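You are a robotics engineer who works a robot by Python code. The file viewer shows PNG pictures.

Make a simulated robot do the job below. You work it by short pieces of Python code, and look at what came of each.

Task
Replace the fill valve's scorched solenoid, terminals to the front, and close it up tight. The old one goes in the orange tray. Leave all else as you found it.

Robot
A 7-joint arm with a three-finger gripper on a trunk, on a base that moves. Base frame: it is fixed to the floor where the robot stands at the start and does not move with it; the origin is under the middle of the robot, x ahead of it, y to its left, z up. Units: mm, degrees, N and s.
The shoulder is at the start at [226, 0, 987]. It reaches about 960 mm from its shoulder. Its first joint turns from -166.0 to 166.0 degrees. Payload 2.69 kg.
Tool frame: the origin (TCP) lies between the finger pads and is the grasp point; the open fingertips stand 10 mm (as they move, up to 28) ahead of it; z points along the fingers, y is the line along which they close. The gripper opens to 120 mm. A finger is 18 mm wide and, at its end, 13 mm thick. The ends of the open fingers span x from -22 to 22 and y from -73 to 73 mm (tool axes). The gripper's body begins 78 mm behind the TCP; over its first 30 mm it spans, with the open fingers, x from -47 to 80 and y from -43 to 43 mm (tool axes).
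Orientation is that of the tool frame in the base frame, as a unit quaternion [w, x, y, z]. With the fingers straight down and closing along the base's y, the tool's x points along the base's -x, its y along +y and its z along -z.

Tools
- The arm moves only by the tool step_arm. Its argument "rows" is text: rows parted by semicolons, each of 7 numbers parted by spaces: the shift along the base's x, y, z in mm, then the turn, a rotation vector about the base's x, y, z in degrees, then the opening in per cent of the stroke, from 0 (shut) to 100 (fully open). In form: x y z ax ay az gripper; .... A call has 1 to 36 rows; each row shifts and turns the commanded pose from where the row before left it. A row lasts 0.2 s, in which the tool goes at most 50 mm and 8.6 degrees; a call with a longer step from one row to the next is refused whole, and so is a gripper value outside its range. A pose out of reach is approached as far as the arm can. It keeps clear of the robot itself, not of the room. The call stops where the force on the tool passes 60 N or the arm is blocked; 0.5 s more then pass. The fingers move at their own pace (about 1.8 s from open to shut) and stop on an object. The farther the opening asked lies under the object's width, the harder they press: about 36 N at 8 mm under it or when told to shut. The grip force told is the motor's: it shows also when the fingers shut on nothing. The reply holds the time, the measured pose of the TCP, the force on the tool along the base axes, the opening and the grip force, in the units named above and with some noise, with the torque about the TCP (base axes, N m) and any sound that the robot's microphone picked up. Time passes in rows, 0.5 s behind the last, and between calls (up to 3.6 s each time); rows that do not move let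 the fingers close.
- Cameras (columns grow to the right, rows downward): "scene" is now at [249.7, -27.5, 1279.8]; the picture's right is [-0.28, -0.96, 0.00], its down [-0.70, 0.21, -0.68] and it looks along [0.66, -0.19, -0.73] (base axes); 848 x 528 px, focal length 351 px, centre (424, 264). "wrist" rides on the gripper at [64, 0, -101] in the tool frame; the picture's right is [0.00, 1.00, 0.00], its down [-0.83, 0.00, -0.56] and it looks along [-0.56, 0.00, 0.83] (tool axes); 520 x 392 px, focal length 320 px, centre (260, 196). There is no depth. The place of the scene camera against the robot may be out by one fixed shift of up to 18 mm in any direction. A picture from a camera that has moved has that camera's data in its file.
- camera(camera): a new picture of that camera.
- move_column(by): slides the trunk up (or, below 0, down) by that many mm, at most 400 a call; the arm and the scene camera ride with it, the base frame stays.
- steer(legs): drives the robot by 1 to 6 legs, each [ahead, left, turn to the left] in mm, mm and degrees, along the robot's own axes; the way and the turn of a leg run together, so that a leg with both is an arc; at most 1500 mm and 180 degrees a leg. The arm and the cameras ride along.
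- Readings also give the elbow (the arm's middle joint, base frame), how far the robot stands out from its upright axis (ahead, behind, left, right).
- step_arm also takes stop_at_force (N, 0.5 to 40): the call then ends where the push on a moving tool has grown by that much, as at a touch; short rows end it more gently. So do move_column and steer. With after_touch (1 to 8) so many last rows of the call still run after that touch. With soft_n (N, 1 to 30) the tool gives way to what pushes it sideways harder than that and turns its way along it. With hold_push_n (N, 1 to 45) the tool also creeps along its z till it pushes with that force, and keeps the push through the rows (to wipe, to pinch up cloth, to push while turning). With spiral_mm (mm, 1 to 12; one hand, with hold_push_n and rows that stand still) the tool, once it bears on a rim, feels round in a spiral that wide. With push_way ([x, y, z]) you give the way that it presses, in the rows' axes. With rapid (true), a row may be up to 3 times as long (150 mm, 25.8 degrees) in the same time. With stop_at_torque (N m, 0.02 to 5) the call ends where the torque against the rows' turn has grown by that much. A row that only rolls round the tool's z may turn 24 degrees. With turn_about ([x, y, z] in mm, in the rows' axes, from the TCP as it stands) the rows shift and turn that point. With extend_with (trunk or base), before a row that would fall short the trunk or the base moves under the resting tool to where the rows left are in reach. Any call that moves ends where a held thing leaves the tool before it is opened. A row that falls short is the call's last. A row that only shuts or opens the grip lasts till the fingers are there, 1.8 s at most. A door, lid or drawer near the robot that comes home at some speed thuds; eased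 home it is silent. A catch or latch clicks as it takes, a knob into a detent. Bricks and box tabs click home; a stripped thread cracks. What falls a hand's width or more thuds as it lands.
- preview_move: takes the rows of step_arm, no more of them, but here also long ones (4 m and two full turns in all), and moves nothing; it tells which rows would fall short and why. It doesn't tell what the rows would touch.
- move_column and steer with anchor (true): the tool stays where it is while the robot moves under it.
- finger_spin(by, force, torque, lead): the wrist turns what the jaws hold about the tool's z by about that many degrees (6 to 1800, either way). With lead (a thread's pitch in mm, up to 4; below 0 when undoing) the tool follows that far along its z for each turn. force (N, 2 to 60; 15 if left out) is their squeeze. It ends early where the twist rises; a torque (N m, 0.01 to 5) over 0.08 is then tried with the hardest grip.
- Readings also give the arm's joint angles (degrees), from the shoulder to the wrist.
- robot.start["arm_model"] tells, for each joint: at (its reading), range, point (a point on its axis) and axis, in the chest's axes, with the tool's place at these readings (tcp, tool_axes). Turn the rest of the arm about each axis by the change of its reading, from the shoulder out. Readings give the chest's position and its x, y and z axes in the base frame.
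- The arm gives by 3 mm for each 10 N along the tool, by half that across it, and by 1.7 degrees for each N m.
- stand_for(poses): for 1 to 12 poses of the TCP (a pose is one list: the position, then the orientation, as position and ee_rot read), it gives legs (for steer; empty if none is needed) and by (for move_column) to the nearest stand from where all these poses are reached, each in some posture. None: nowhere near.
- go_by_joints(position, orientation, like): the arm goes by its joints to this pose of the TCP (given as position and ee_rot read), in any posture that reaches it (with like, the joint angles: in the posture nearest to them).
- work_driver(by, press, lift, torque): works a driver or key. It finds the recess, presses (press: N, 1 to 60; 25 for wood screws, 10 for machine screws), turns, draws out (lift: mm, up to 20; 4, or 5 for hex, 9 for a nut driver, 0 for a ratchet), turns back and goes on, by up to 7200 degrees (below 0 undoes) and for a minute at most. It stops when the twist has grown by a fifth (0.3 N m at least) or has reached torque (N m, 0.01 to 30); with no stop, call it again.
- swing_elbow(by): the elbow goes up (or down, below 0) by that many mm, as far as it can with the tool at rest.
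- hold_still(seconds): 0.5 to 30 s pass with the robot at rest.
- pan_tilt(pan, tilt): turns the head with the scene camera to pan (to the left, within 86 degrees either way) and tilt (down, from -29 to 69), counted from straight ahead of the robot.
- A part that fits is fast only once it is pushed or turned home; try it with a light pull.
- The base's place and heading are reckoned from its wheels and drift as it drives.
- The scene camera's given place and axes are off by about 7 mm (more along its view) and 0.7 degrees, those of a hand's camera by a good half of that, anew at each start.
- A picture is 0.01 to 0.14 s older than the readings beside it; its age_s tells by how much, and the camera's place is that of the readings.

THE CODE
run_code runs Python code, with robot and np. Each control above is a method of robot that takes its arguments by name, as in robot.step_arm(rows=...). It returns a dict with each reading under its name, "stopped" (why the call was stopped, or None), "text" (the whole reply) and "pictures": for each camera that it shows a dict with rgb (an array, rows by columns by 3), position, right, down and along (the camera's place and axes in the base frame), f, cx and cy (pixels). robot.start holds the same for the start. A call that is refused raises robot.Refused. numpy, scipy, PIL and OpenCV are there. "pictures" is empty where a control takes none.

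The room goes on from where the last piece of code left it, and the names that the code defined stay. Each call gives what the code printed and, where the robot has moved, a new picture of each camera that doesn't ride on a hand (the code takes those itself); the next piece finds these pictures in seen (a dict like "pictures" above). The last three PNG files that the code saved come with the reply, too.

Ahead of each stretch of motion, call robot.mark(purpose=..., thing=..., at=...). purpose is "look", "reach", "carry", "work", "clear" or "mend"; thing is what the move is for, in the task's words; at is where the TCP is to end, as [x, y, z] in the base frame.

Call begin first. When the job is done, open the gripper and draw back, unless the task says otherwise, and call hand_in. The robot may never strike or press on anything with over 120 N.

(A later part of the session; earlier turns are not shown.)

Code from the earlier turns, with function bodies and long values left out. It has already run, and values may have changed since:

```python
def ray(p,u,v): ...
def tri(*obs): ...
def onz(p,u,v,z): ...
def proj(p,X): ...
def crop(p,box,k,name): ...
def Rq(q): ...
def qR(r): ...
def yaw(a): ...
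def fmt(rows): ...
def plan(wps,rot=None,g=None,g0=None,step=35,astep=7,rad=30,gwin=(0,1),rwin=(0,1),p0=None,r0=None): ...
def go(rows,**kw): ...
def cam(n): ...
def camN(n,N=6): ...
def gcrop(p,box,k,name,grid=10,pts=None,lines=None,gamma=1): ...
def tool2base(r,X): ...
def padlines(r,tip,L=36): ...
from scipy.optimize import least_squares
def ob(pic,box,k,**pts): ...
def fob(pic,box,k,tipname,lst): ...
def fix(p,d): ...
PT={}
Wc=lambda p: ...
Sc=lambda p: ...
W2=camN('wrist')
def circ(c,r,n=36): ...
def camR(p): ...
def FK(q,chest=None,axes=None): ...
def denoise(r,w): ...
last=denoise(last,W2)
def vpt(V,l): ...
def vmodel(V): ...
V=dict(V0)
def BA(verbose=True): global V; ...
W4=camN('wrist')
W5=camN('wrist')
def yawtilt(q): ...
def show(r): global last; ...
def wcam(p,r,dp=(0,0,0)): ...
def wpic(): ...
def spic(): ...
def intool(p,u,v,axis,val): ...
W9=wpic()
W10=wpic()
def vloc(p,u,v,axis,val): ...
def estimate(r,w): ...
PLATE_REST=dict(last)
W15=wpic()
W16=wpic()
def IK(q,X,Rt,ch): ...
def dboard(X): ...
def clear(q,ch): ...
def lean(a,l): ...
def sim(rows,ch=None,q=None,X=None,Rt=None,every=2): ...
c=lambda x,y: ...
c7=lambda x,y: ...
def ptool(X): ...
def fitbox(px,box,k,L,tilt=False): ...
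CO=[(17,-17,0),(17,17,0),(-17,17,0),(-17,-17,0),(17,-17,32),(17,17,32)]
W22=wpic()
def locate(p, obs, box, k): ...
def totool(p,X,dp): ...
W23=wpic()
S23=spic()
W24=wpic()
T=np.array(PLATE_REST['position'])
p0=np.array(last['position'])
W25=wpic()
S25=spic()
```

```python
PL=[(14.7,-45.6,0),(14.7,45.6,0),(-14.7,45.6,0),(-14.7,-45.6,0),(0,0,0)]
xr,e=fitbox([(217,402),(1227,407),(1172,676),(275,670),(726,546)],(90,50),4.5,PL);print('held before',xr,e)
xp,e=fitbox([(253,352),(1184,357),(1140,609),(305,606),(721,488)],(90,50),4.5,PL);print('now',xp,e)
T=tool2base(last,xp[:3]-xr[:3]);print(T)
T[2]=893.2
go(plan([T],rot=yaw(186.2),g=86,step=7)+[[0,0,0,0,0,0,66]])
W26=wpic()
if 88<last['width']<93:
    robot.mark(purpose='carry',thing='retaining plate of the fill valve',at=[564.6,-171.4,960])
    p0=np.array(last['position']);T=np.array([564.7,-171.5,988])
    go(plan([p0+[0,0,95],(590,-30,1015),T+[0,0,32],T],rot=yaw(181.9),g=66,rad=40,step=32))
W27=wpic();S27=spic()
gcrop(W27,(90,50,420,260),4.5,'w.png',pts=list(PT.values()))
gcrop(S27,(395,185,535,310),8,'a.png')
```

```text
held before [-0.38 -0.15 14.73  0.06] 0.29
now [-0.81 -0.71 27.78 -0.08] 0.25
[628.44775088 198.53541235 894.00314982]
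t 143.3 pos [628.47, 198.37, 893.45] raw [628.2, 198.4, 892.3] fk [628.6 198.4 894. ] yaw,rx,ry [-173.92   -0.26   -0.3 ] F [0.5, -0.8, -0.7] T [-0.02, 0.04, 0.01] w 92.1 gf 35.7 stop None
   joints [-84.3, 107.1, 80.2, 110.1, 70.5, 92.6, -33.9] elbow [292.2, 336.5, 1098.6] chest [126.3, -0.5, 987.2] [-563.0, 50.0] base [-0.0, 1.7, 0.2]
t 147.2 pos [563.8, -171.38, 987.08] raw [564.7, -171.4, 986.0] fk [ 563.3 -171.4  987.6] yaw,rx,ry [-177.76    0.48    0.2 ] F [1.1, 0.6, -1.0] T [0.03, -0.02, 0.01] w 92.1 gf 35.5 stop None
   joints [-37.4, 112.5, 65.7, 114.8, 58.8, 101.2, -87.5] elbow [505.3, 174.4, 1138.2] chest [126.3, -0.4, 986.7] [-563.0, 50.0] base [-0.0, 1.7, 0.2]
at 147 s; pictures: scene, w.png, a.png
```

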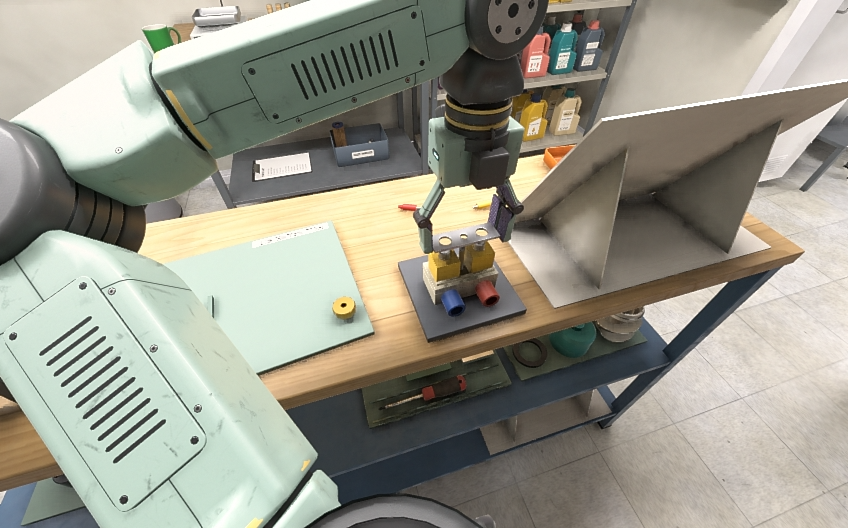

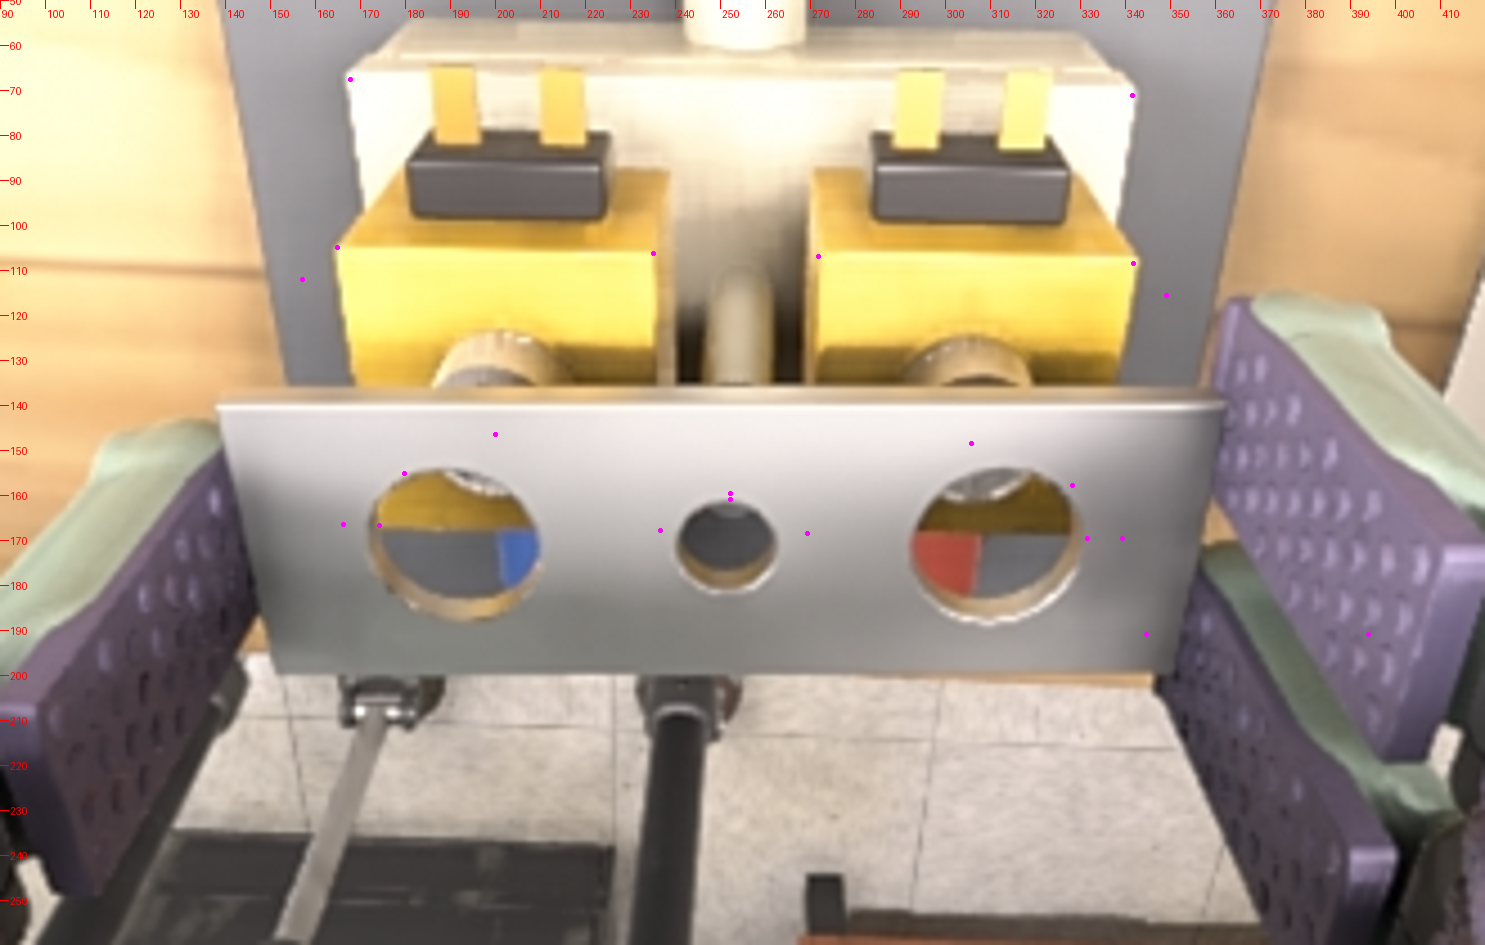

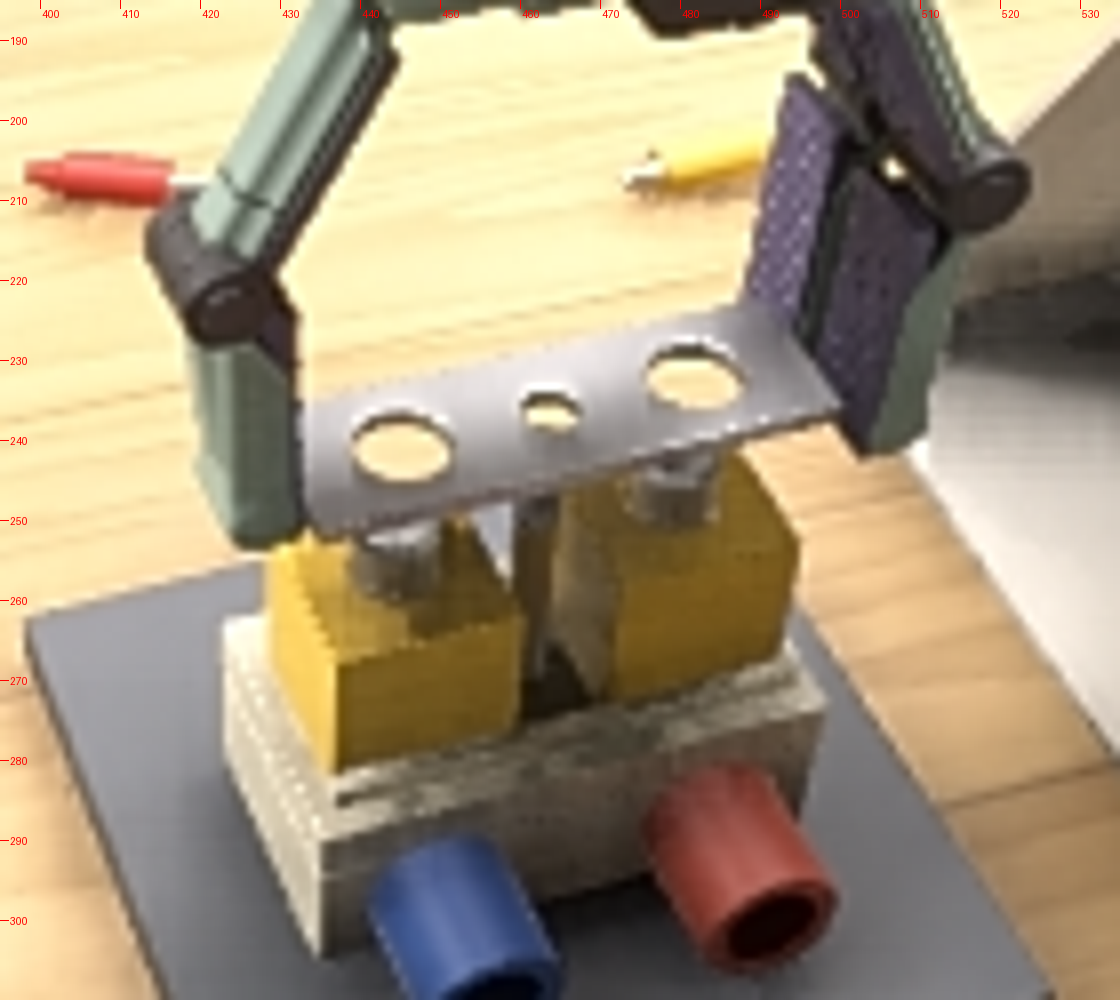

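```python
xq,e=fitbox([(217,406),(1227,406),(1172,673),(275,674),(727,547)],(90,50),4.5,PL);print('plate now',xq,e,'before',xr)
res={}
for nm,p,o in[('W9',W9,dict(cFRi=(827,362),cFRo=(1194,366),bFL=(286,150),bFR=(1186,158),stud=(728,650))),('W10',W10,dict(cFRi=(806,267),cFRo=(1127,271),bFL=(341,93),bFR=(1126,102))),('W27',W27,dict(cFRi=(816,254),cFRo=(1139,257),bFL=(345,73),bFR=(1136,86)))]:
    dp=locate(p,o,(90,50),4.5);res[nm]=dp;print(nm,dp.round(2),(np.array(p['r']['position'])+dp).round(2),'stud',totool(p,PT['stud'],dp).round(2),'posts',totool(p,PT['postL'],dp).round(2),totool(p,PT['postR'],dp).round(2))
```

```text
plate now [-0.47 -0.16 14.7  -0.28] 0.54 before [-0.38 -0.15 14.73  0.06]
W9 [-0.5  -0.54 -1.06] [ 564.22 -171.05  959.43] stud [ 0.23  0.42 -3.95] posts [  0.33 -25.25   8.58] [ 0.05 26.13  8.51]
W10 [-0.49 -0.53 -1.14] [ 564.45 -171.91  986.42] stud [-0.05 -0.37 23.04] posts [  0.05 -26.02  35.62] [-0.23 25.36 35.45]
W27 [-1.01 -0.13 -1.16] [ 562.79 -171.51  985.92] stud [ 1.74  0.21 22.54] posts [  2.04 -25.37  35.25] [ 1.52 26.01 34.81]
at 147 s; pictures: none, as the robot has not moved
```

```python
r=go([[1.7,-.15,-1,-.5,-.4,-.6,66],[0,0,-2,0,0,0,66],[0,0,-2,0,0,0,66],[0,0,-3,0,0,0,66],[0,0,-4,0,0,0,66],[0,0,-3,0,0,0,66]]+[[0,0,-1.6,0,0,0,66]]*11,stop_at_force=8)
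W28=wpic();S28=spic()
gcrop(W28,(90,50,420,260),4.5,'w.png',pts=list(PT.values()))
gcrop(S28,(395,205,535,310),8,'a.png')
```

```text
t 151.0 pos [565.8, -170.87, 961.02] raw [566.0, -170.8, 960.4] fk [ 565.7 -170.9  961.3] yaw,rx,ry [-178.67   -0.35   -0.22] F [0.2, -1.0, 1.0] T [-0.04, -0.03, -0.03] w 92.1 gf 36.0 stop stopped in row 17: the force on the tool changed by as much as was asked; the commanded pose now lies on the row's line, as far along as the tool got
   joints [-38.3, 110.4, 67.8, 117.7, 61.6, 98.3, -87.0] elbow [507.8, 179.7, 1124.2] chest [126.3, -0.5, 986.6] [-563.0, 50.0] base [-0.0, 1.7, 0.2]
at 151 s; pictures: scene, w.png, a.png
```

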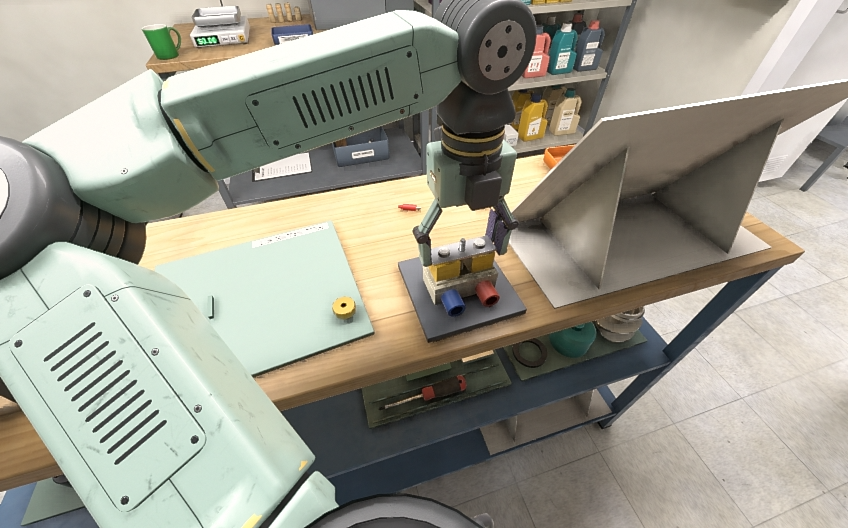

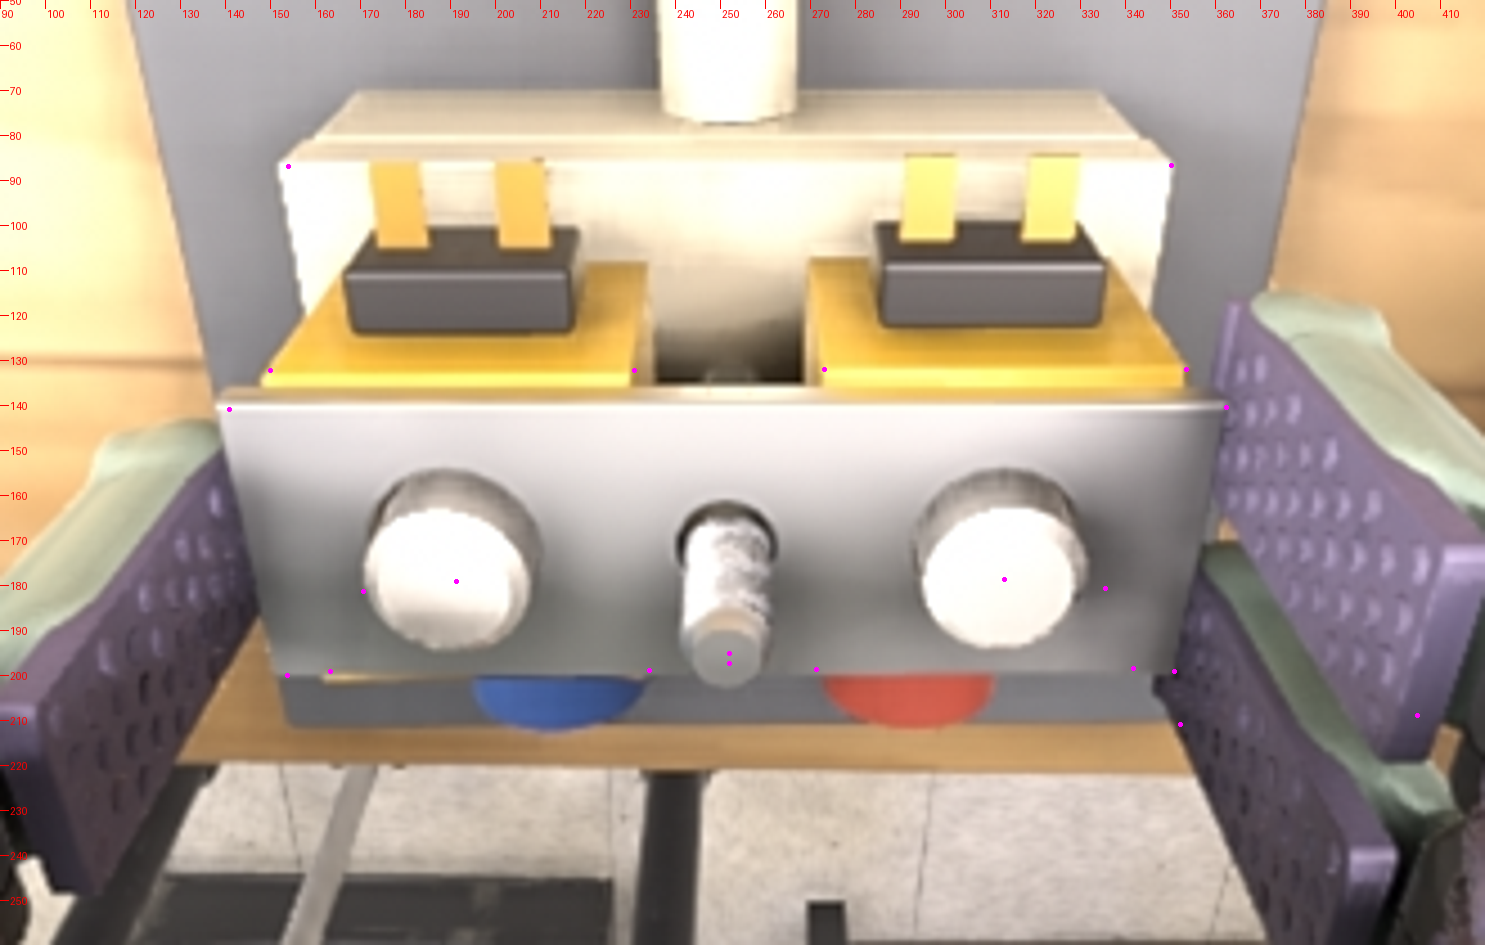

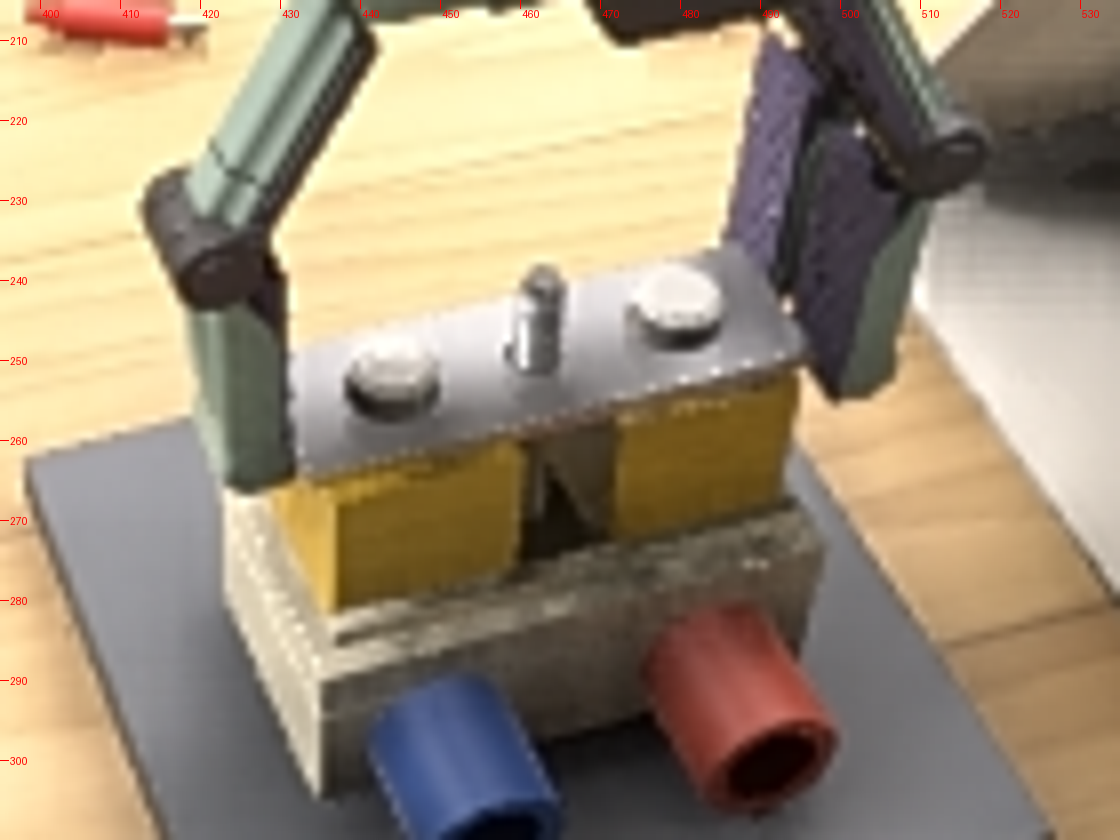

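```python
robot.mark(purpose='clear',thing='retaining plate of the fill valve',at=last['position'])
go([[0,0,0,0,0,0,86]])
W29=wpic()
T=np.array([565.2,.5,905])
robot.mark(purpose='reach',thing='thumb nut of the fill valve',at=list(T))
p0=np.array(last['position'])
go(plan([p0+[0,0,56],T+[0,0,108],T+[0,0,16]],rot=yaw(182),g0=86,g=38,gwin=(.2,.8),rad=42,step=30))
W30=wpic();S30=spic()
gcrop(W29,(90,50,420,260),3,'b.png')
gcrop(W30,(160,70,340,220),7,'w.png')
gcrop(S30,(405,220,525,320),8,'a.png')
```

```text
t 151.5 pos [565.8, -170.87, 960.98] raw [566.0, -170.8, 960.3] fk [ 565.7 -170.9  961.3] yaw,rx,ry [-178.67   -0.35   -0.21] F [-0.3, -0.2, 0.5] T [-0.01, 0.03, 0.01] w 102.9 gf 0.1 stop None
   joints [-38.3, 110.4, 67.8, 117.7, 61.6, 98.3, -87.0] elbow [507.3, 182.9, 1123.5] chest [126.3, -0.5, 986.7] [-563.0, 50.0] base [-0.0, 1.7, 0.2]
   >> mean force: [-0.16, 0.18, 0.06]
t 154.3 pos [564.5, -0.34, 918.91] raw [564.9, 0.0, 917.2] fk [564.3  -0.5 919.8] yaw,rx,ry [-177.91   -0.12   -0.27] F [-0.5, -0.3, 0.9] T [-0.02, 0.0, -0.01] w 45.5 gf 0.1 stop None
   joints [-68.2, 104.9, 67.5, 128.4, 64.4, 97.3, -66.9] elbow [385.5, 310.8, 1091.3] chest [126.3, -0.5, 986.8] [-563.0, 50.0] base [-0.0, 1.7, 0.2]
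at 154 s; pictures: scene, b.png, w.png, a.png
```

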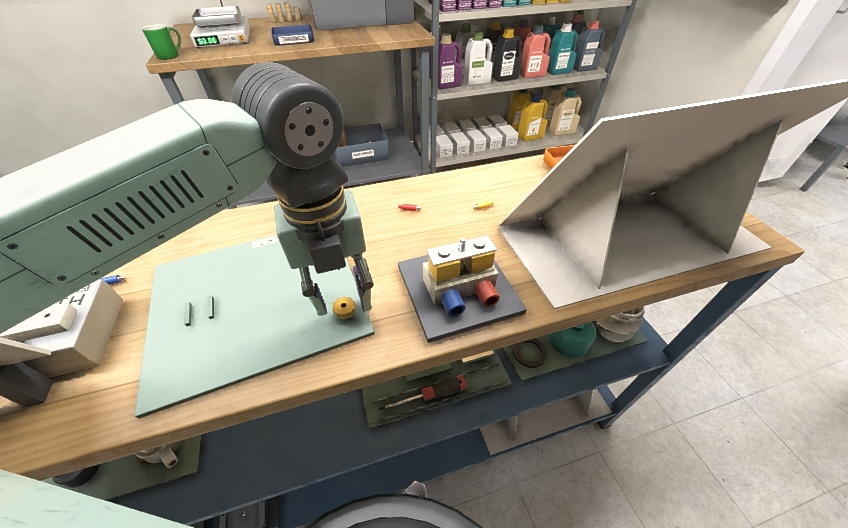

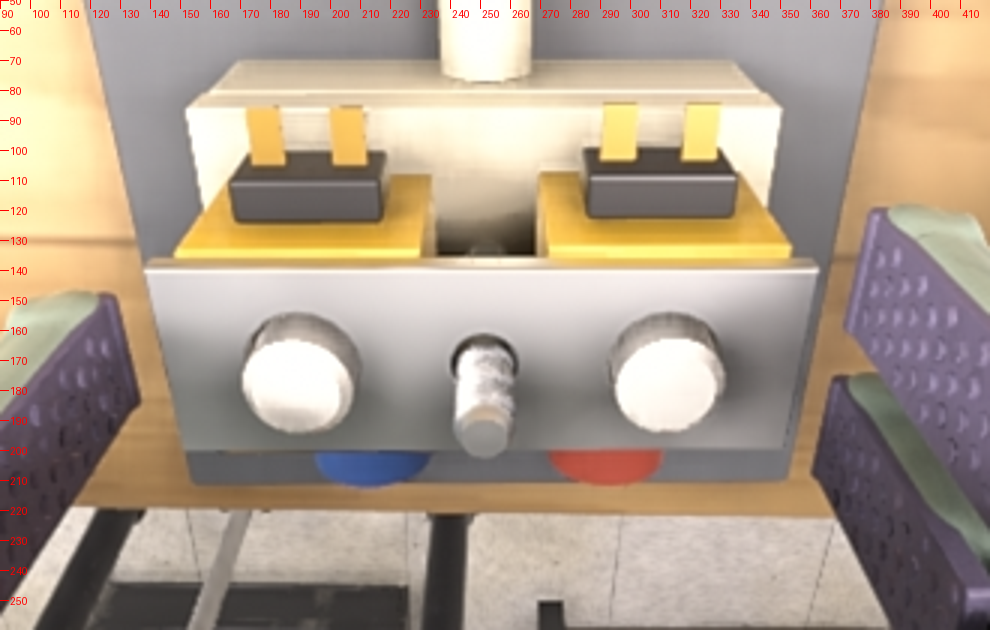

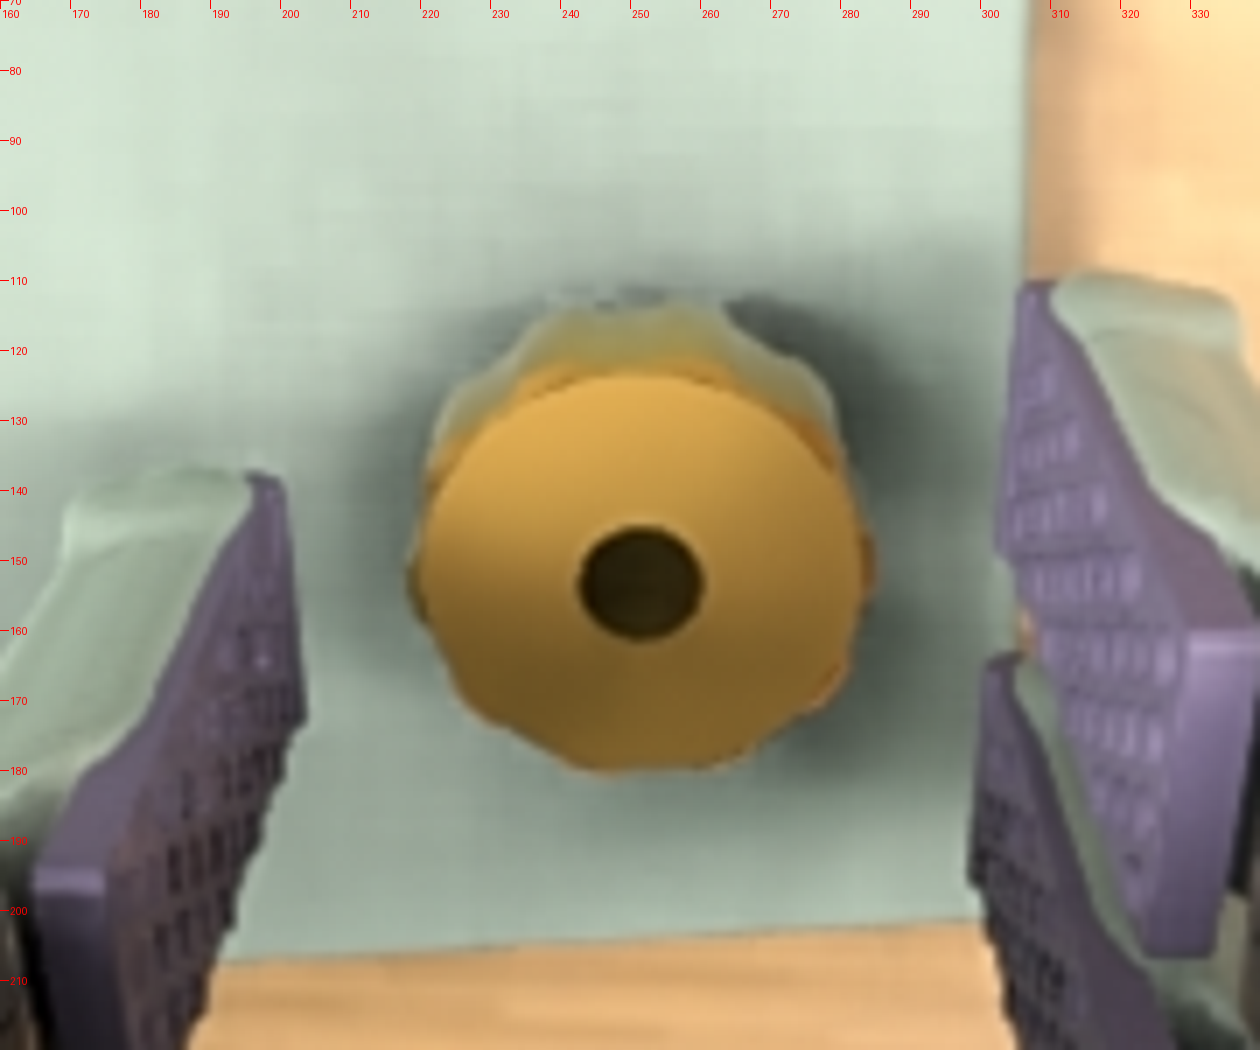

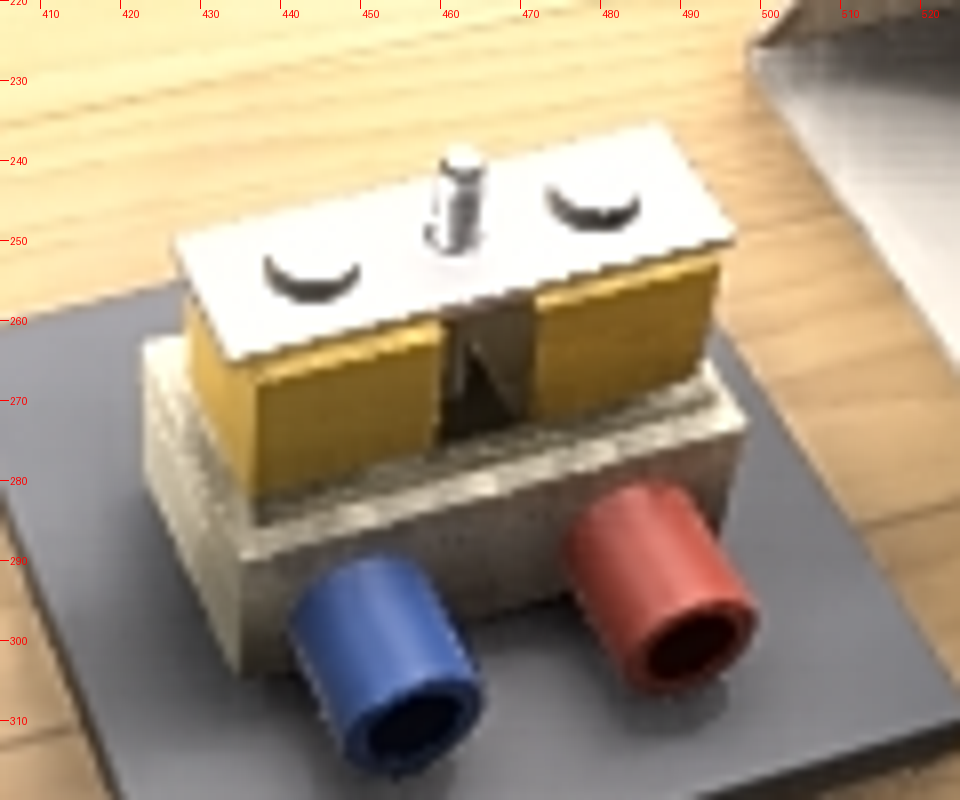

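```python
a=intool(W5,252.9,170,0,0);print('held before',a, 'tight',intool(W2,253.3,165.45,2,20.2),'W4',intool(W4,252.9,169.8,2,15.5))
b=intool(W30,251.6,153.3,2,15.5+15.3);print(b)
T=tool2base(last,[b[0],b[1]-.2,b[2]-16.8]);print(T)
go(plan([T],rot=yaw(182),g=38,step=7)+[[0,0,0,0,0,0,0]])
W31=wpic();NUT_GRASP=dict(last)
if 28<last['width']<33:
    robot.mark(purpose='carry',thing='thumb nut of the fill valve',at=[564.6,-171.4,987])
    p0=np.array(last['position']);T=np.array([564.9,-171.2,1007])
    go(plan([p0+[0,0,120],T+[0,0,32],T],rot=Rq(last['ee_rot']),g=0,rad=42,step=28))
W32=wpic();S32=spic()
gcrop(W31,(140,60,380,240),4,'b.png')
gcrop(W32,(140,30,380,210),5.5,'w.png',pts=list(PT.values()))
gcrop(S32,(415,180,515,285),10,'a.png')
```

```text
held before [ 0.    0.64 15.35] tight [-0.4   0.76 20.2 ] W4 [ 0.01  0.64 15.5 ]
[ 0.35 -0.17 30.8 ]
[564.90342298   0.01328125 904.91100567]
t 156.3 pos [565.14, 1.0, 906.26] raw [564.9, 1.2, 905.6] fk [565.3   0.9 906.6] yaw,rx,ry [-177.93    0.1     0.15] F [1.0, -0.1, -0.3] T [0.03, 0.02, 0.03] w 30.9 gf 35.5 stop None
   joints [-68.2, 104.2, 69.4, 129.0, 65.8, 96.5, -66.9] elbow [386.0, 311.4, 1085.6] chest [126.3, -0.5, 986.8] [-563.0, 50.0] base [-0.0, 1.7, 0.2]
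t 159.4 pos [565.47, -172.41, 1006.15] raw [565.6, -172.7, 1005.3] fk [ 565.4 -172.3 1006.6] yaw,rx,ry [-177.92    0.23    0.21] F [0.5, 1.1, -1.9] T [-0.03, -0.01, -0.01] w 30.9 gf 35.9 stop None
   joints [-38.4, 116.3, 65.6, 112.4, 55.8, 100.3, -85.0] elbow [494.7, 170.2, 1159.5] chest [125.9, 0.1, 986.2] [-563.0, 50.0] base [-0.0, 1.7, 0.2]
at 159 s; pictures: scene, b.png, w.png, a.png
```

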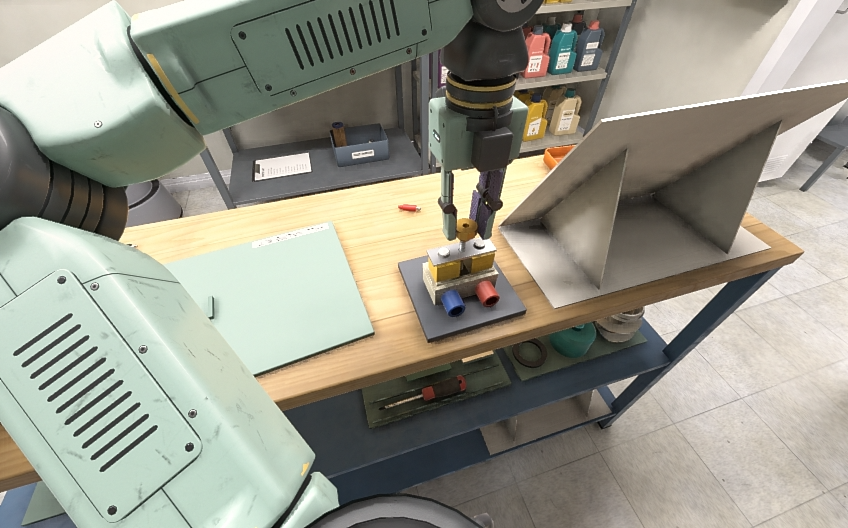

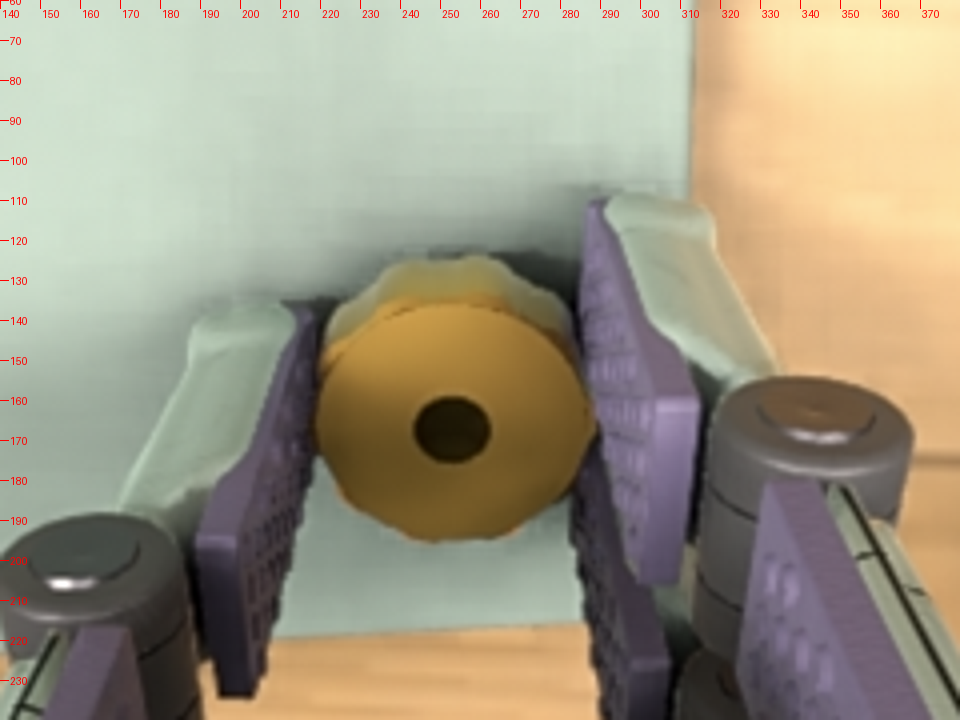

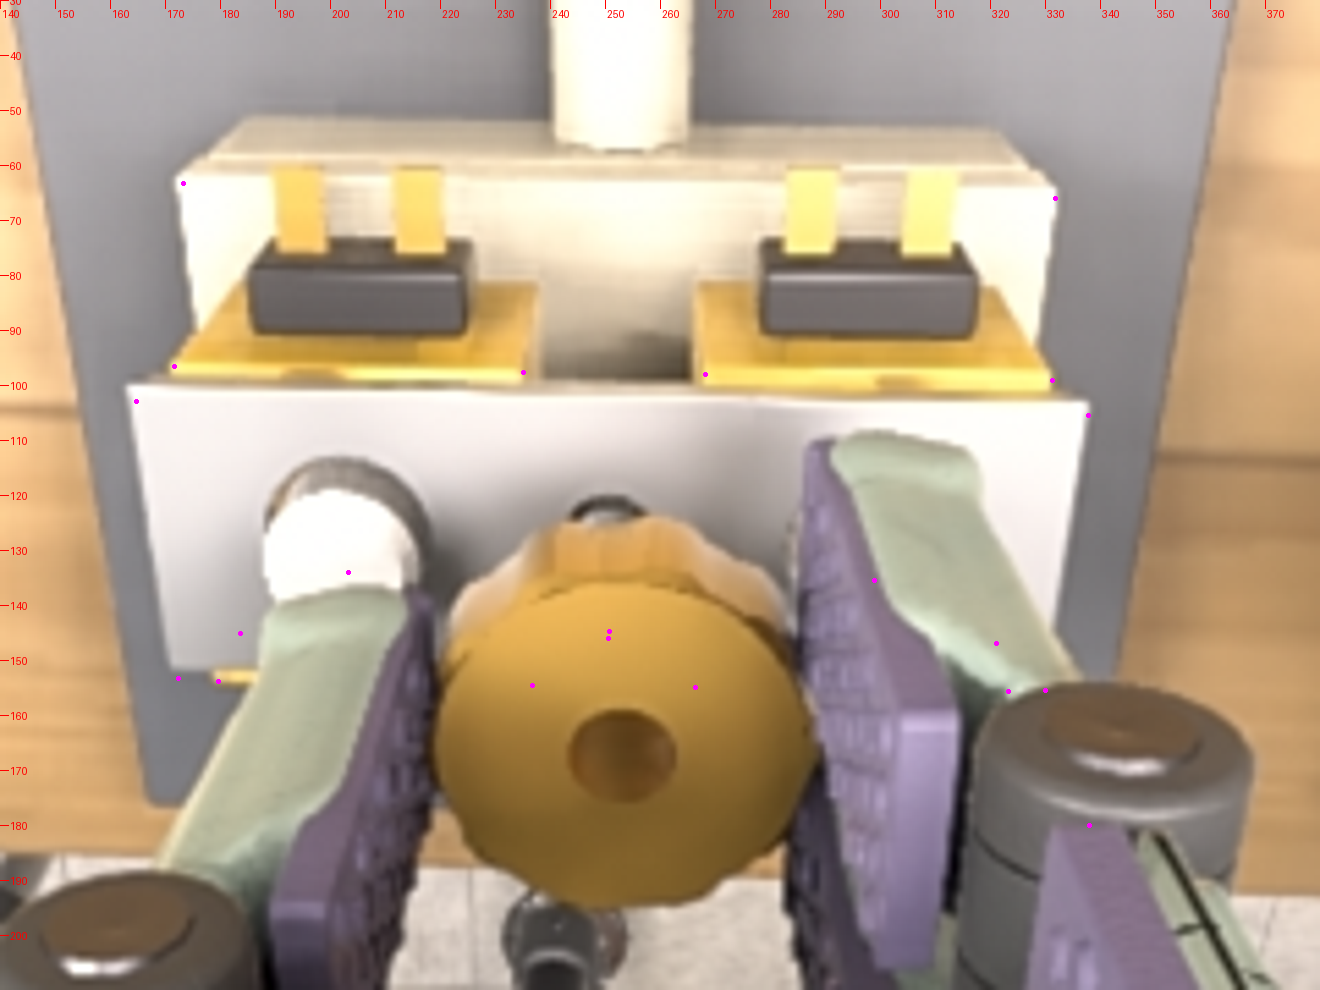

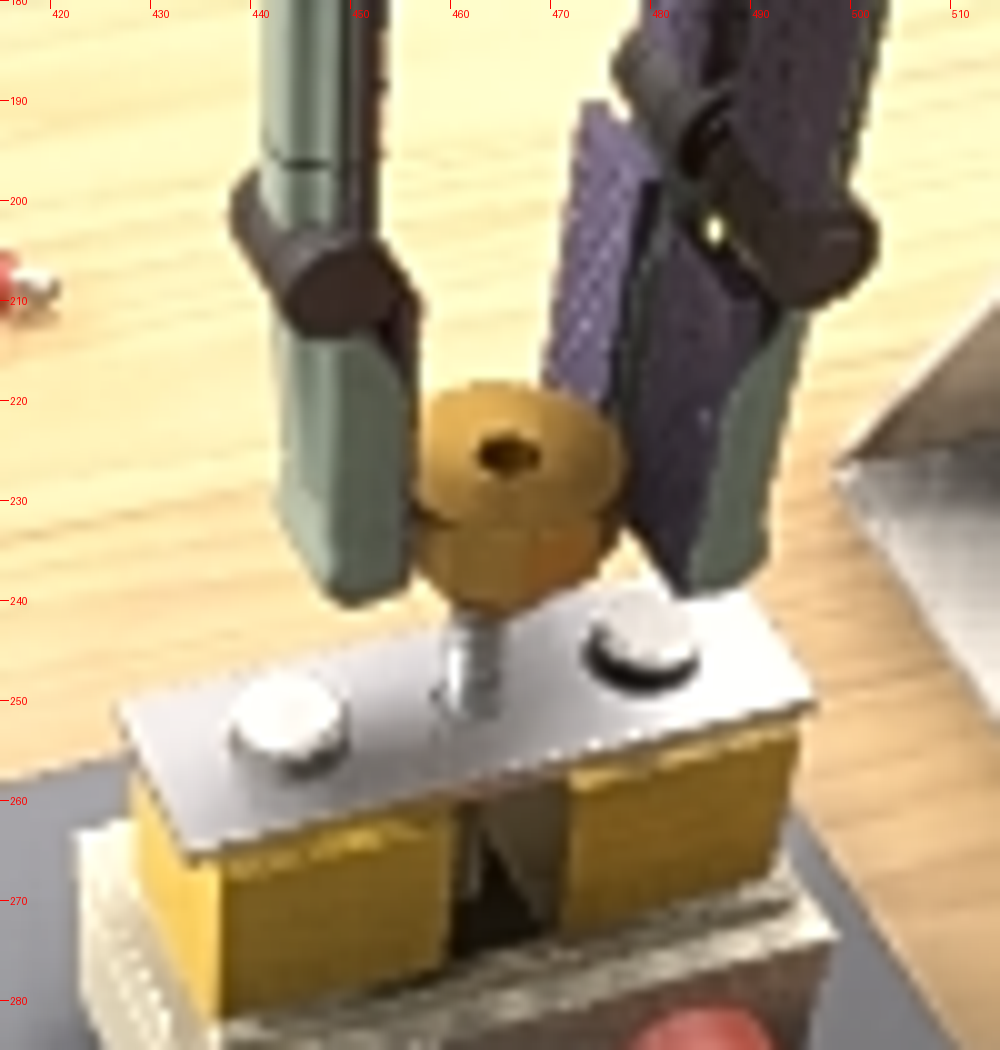

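```python
dp=locate(W32,dict(cFRi=(700,368),cFRo=(1051,372),bFL=(175,176),bFR=(1057,188)),(140,30),5.5)
st=totool(W32,PT['stud'],dp);print(dp.round(2),'stud',st.round(2))
nu=intool(W32,140+623/5.5,30+756/5.5,2,18);print('nut',nu)
d=Rq(last['ee_rot']).apply([st[0]-nu[0],st[1]-nu[1],0]);print(d.round(2))
```

```text
[-0.98 -0.45 -0.63] stud [ 0.17 -1.21 42.14]
nut [-0.2   0.77 18.  ]
[0.3  2.   0.01]
at 159 s; pictures: none, as the robot has not moved
```

```python
r=go([[.1,1.7,-1,-.1,-.1,0,0],[0,0,-1.5,0,0,0,0]]+[[0,0,-2,0,0,0,0]]*5+[[0,0,-1.2,0,0,0,0]]*7,stop_at_force=5)
W33=wpic();S33=spic()
gcrop(W33,(140,30,380,210),5.5,'w.png',pts=list(PT.values()))
gcrop(S33,(415,180,515,285),10,'a.png')
```

```text
t 162.9 pos [565.29, -170.75, 988.96] raw [565.8, -170.4, 989.0] fk [ 565.  -170.9  988.9] yaw,rx,ry [-177.96    0.26    0.24] F [0.1, 0.2, 0.4] T [0.02, 0.0, 0.02] w 30.9 gf 35.5 stop stopped in row 14: the force on the tool changed by as much as was asked; the commanded pose now lies on the row's line, as far along as the tool got
   joints [-38.9, 115.2, 67.0, 114.5, 57.1, 98.6, -85.3] elbow [494.6, 178.9, 1151.6] chest [125.9, 0.1, 986.2] [-564.0, 49.0] base [-0.0, 1.7, 0.2]
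at 163 s; pictures: scene, w.png, a.png
```

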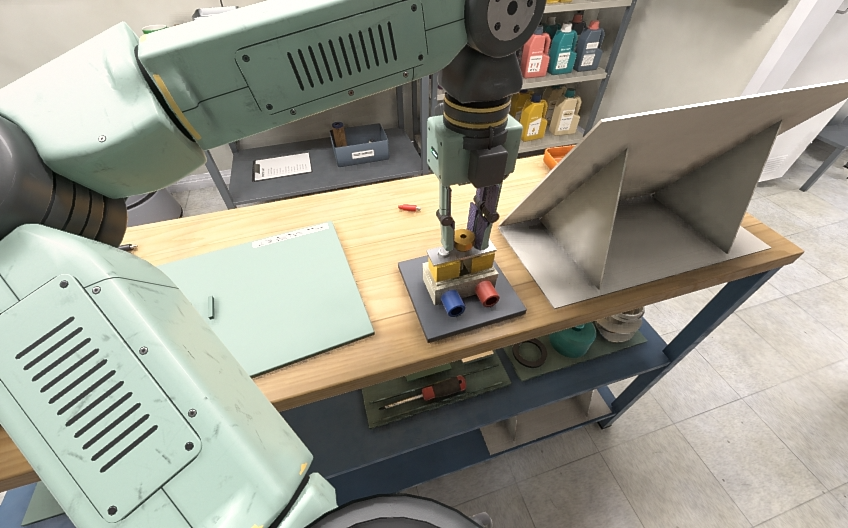

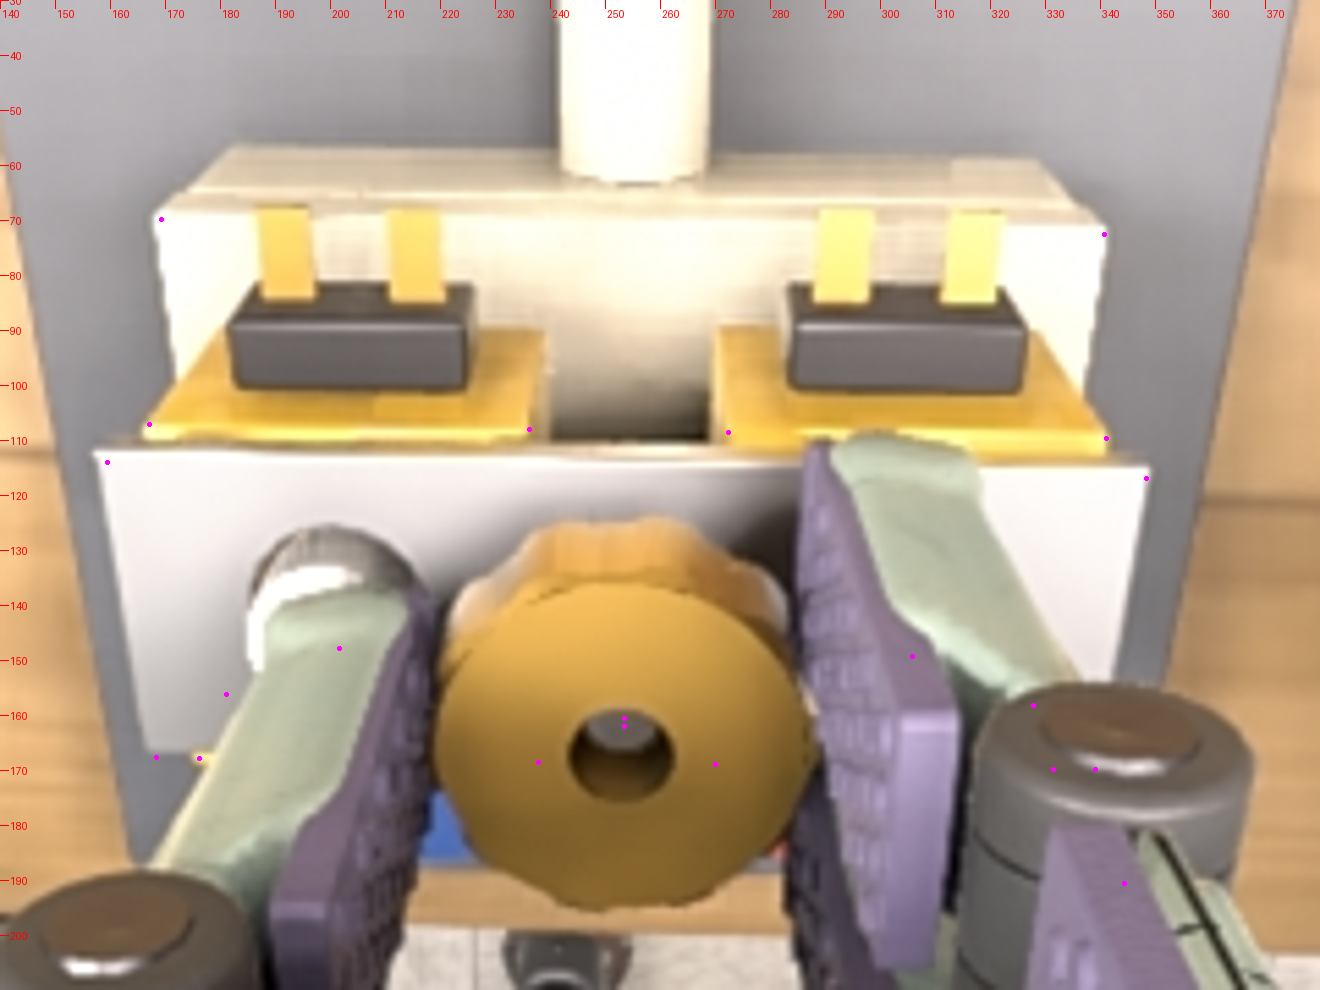

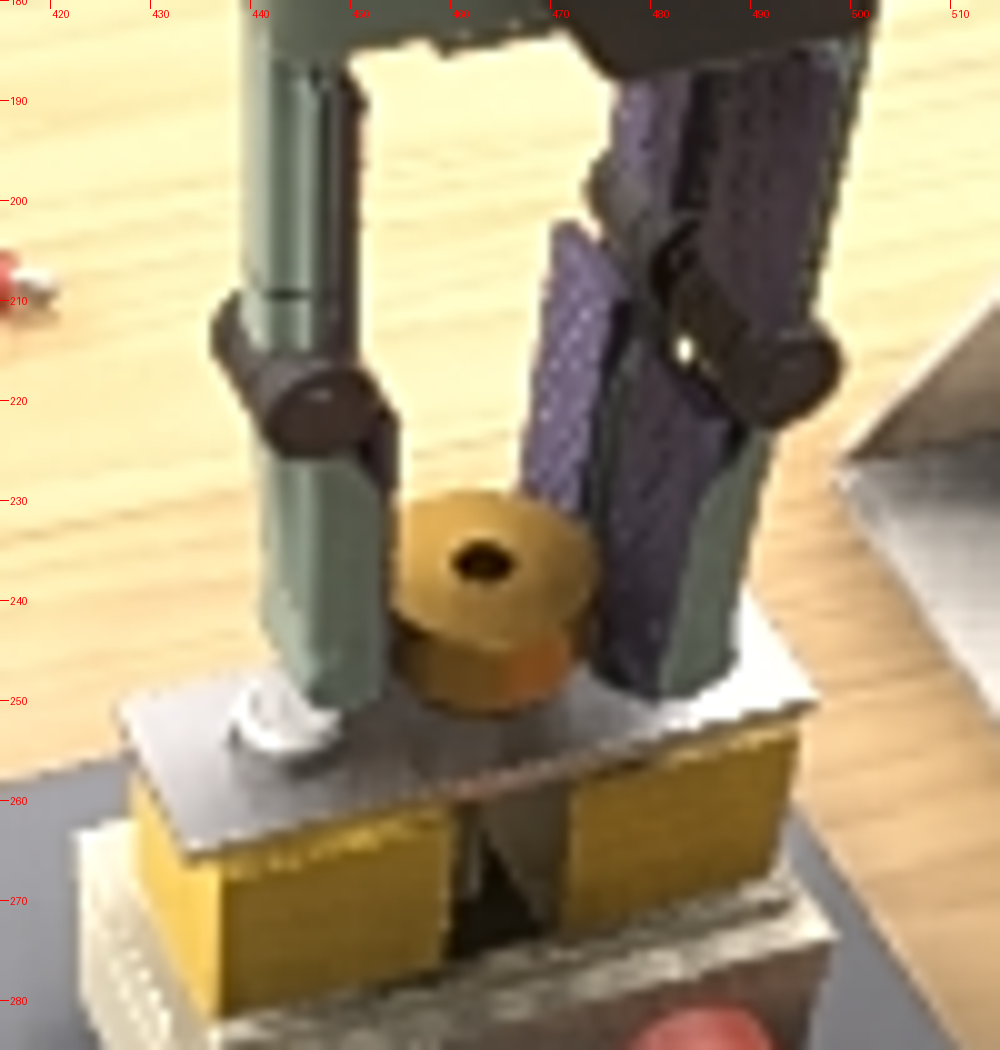

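```python
robot.mark(purpose='work',thing='thumb nut of the fill valve',at=[565,-171,983])
show(robot.finger_spin(by=1800,force=20,torque=0.6,lead=1.1))
W34=wpic();S34=spic()
gcrop(W34,(140,60,380,240),5.5,'w.png',pts=list(PT.values()))
gcrop(S34,(415,195,515,300),10,'a.png')
```

```text
t 221.5 pos [563.48, -169.56, 983.5] raw [563.3, -168.9, 983.4] fk [ 563.6 -169.9  983.5] yaw,rx,ry [-53.38   0.45  -0.09] F [-0.7, -0.5, -0.1] T [-0.03, -0.01, -0.04] w 46.6 gf 0.1 stop the twist at the wrist rose to the torque asked for
   joints [-29.7, 97.5, 57.4, 115.5, 67.4, 115.6, 140.2] elbow [550.4, 151.0, 1052.2] chest [125.9, 0.1, 986.6] [-564.0, 49.0] base [-0.0, 1.7, 0.2]
   >> mean force: [0.39, 0.17, 0.43]
   >> fingers rolled: 1490.0
   >> strokes: 10
at 222 s; pictures: scene, w.png, a.png
```

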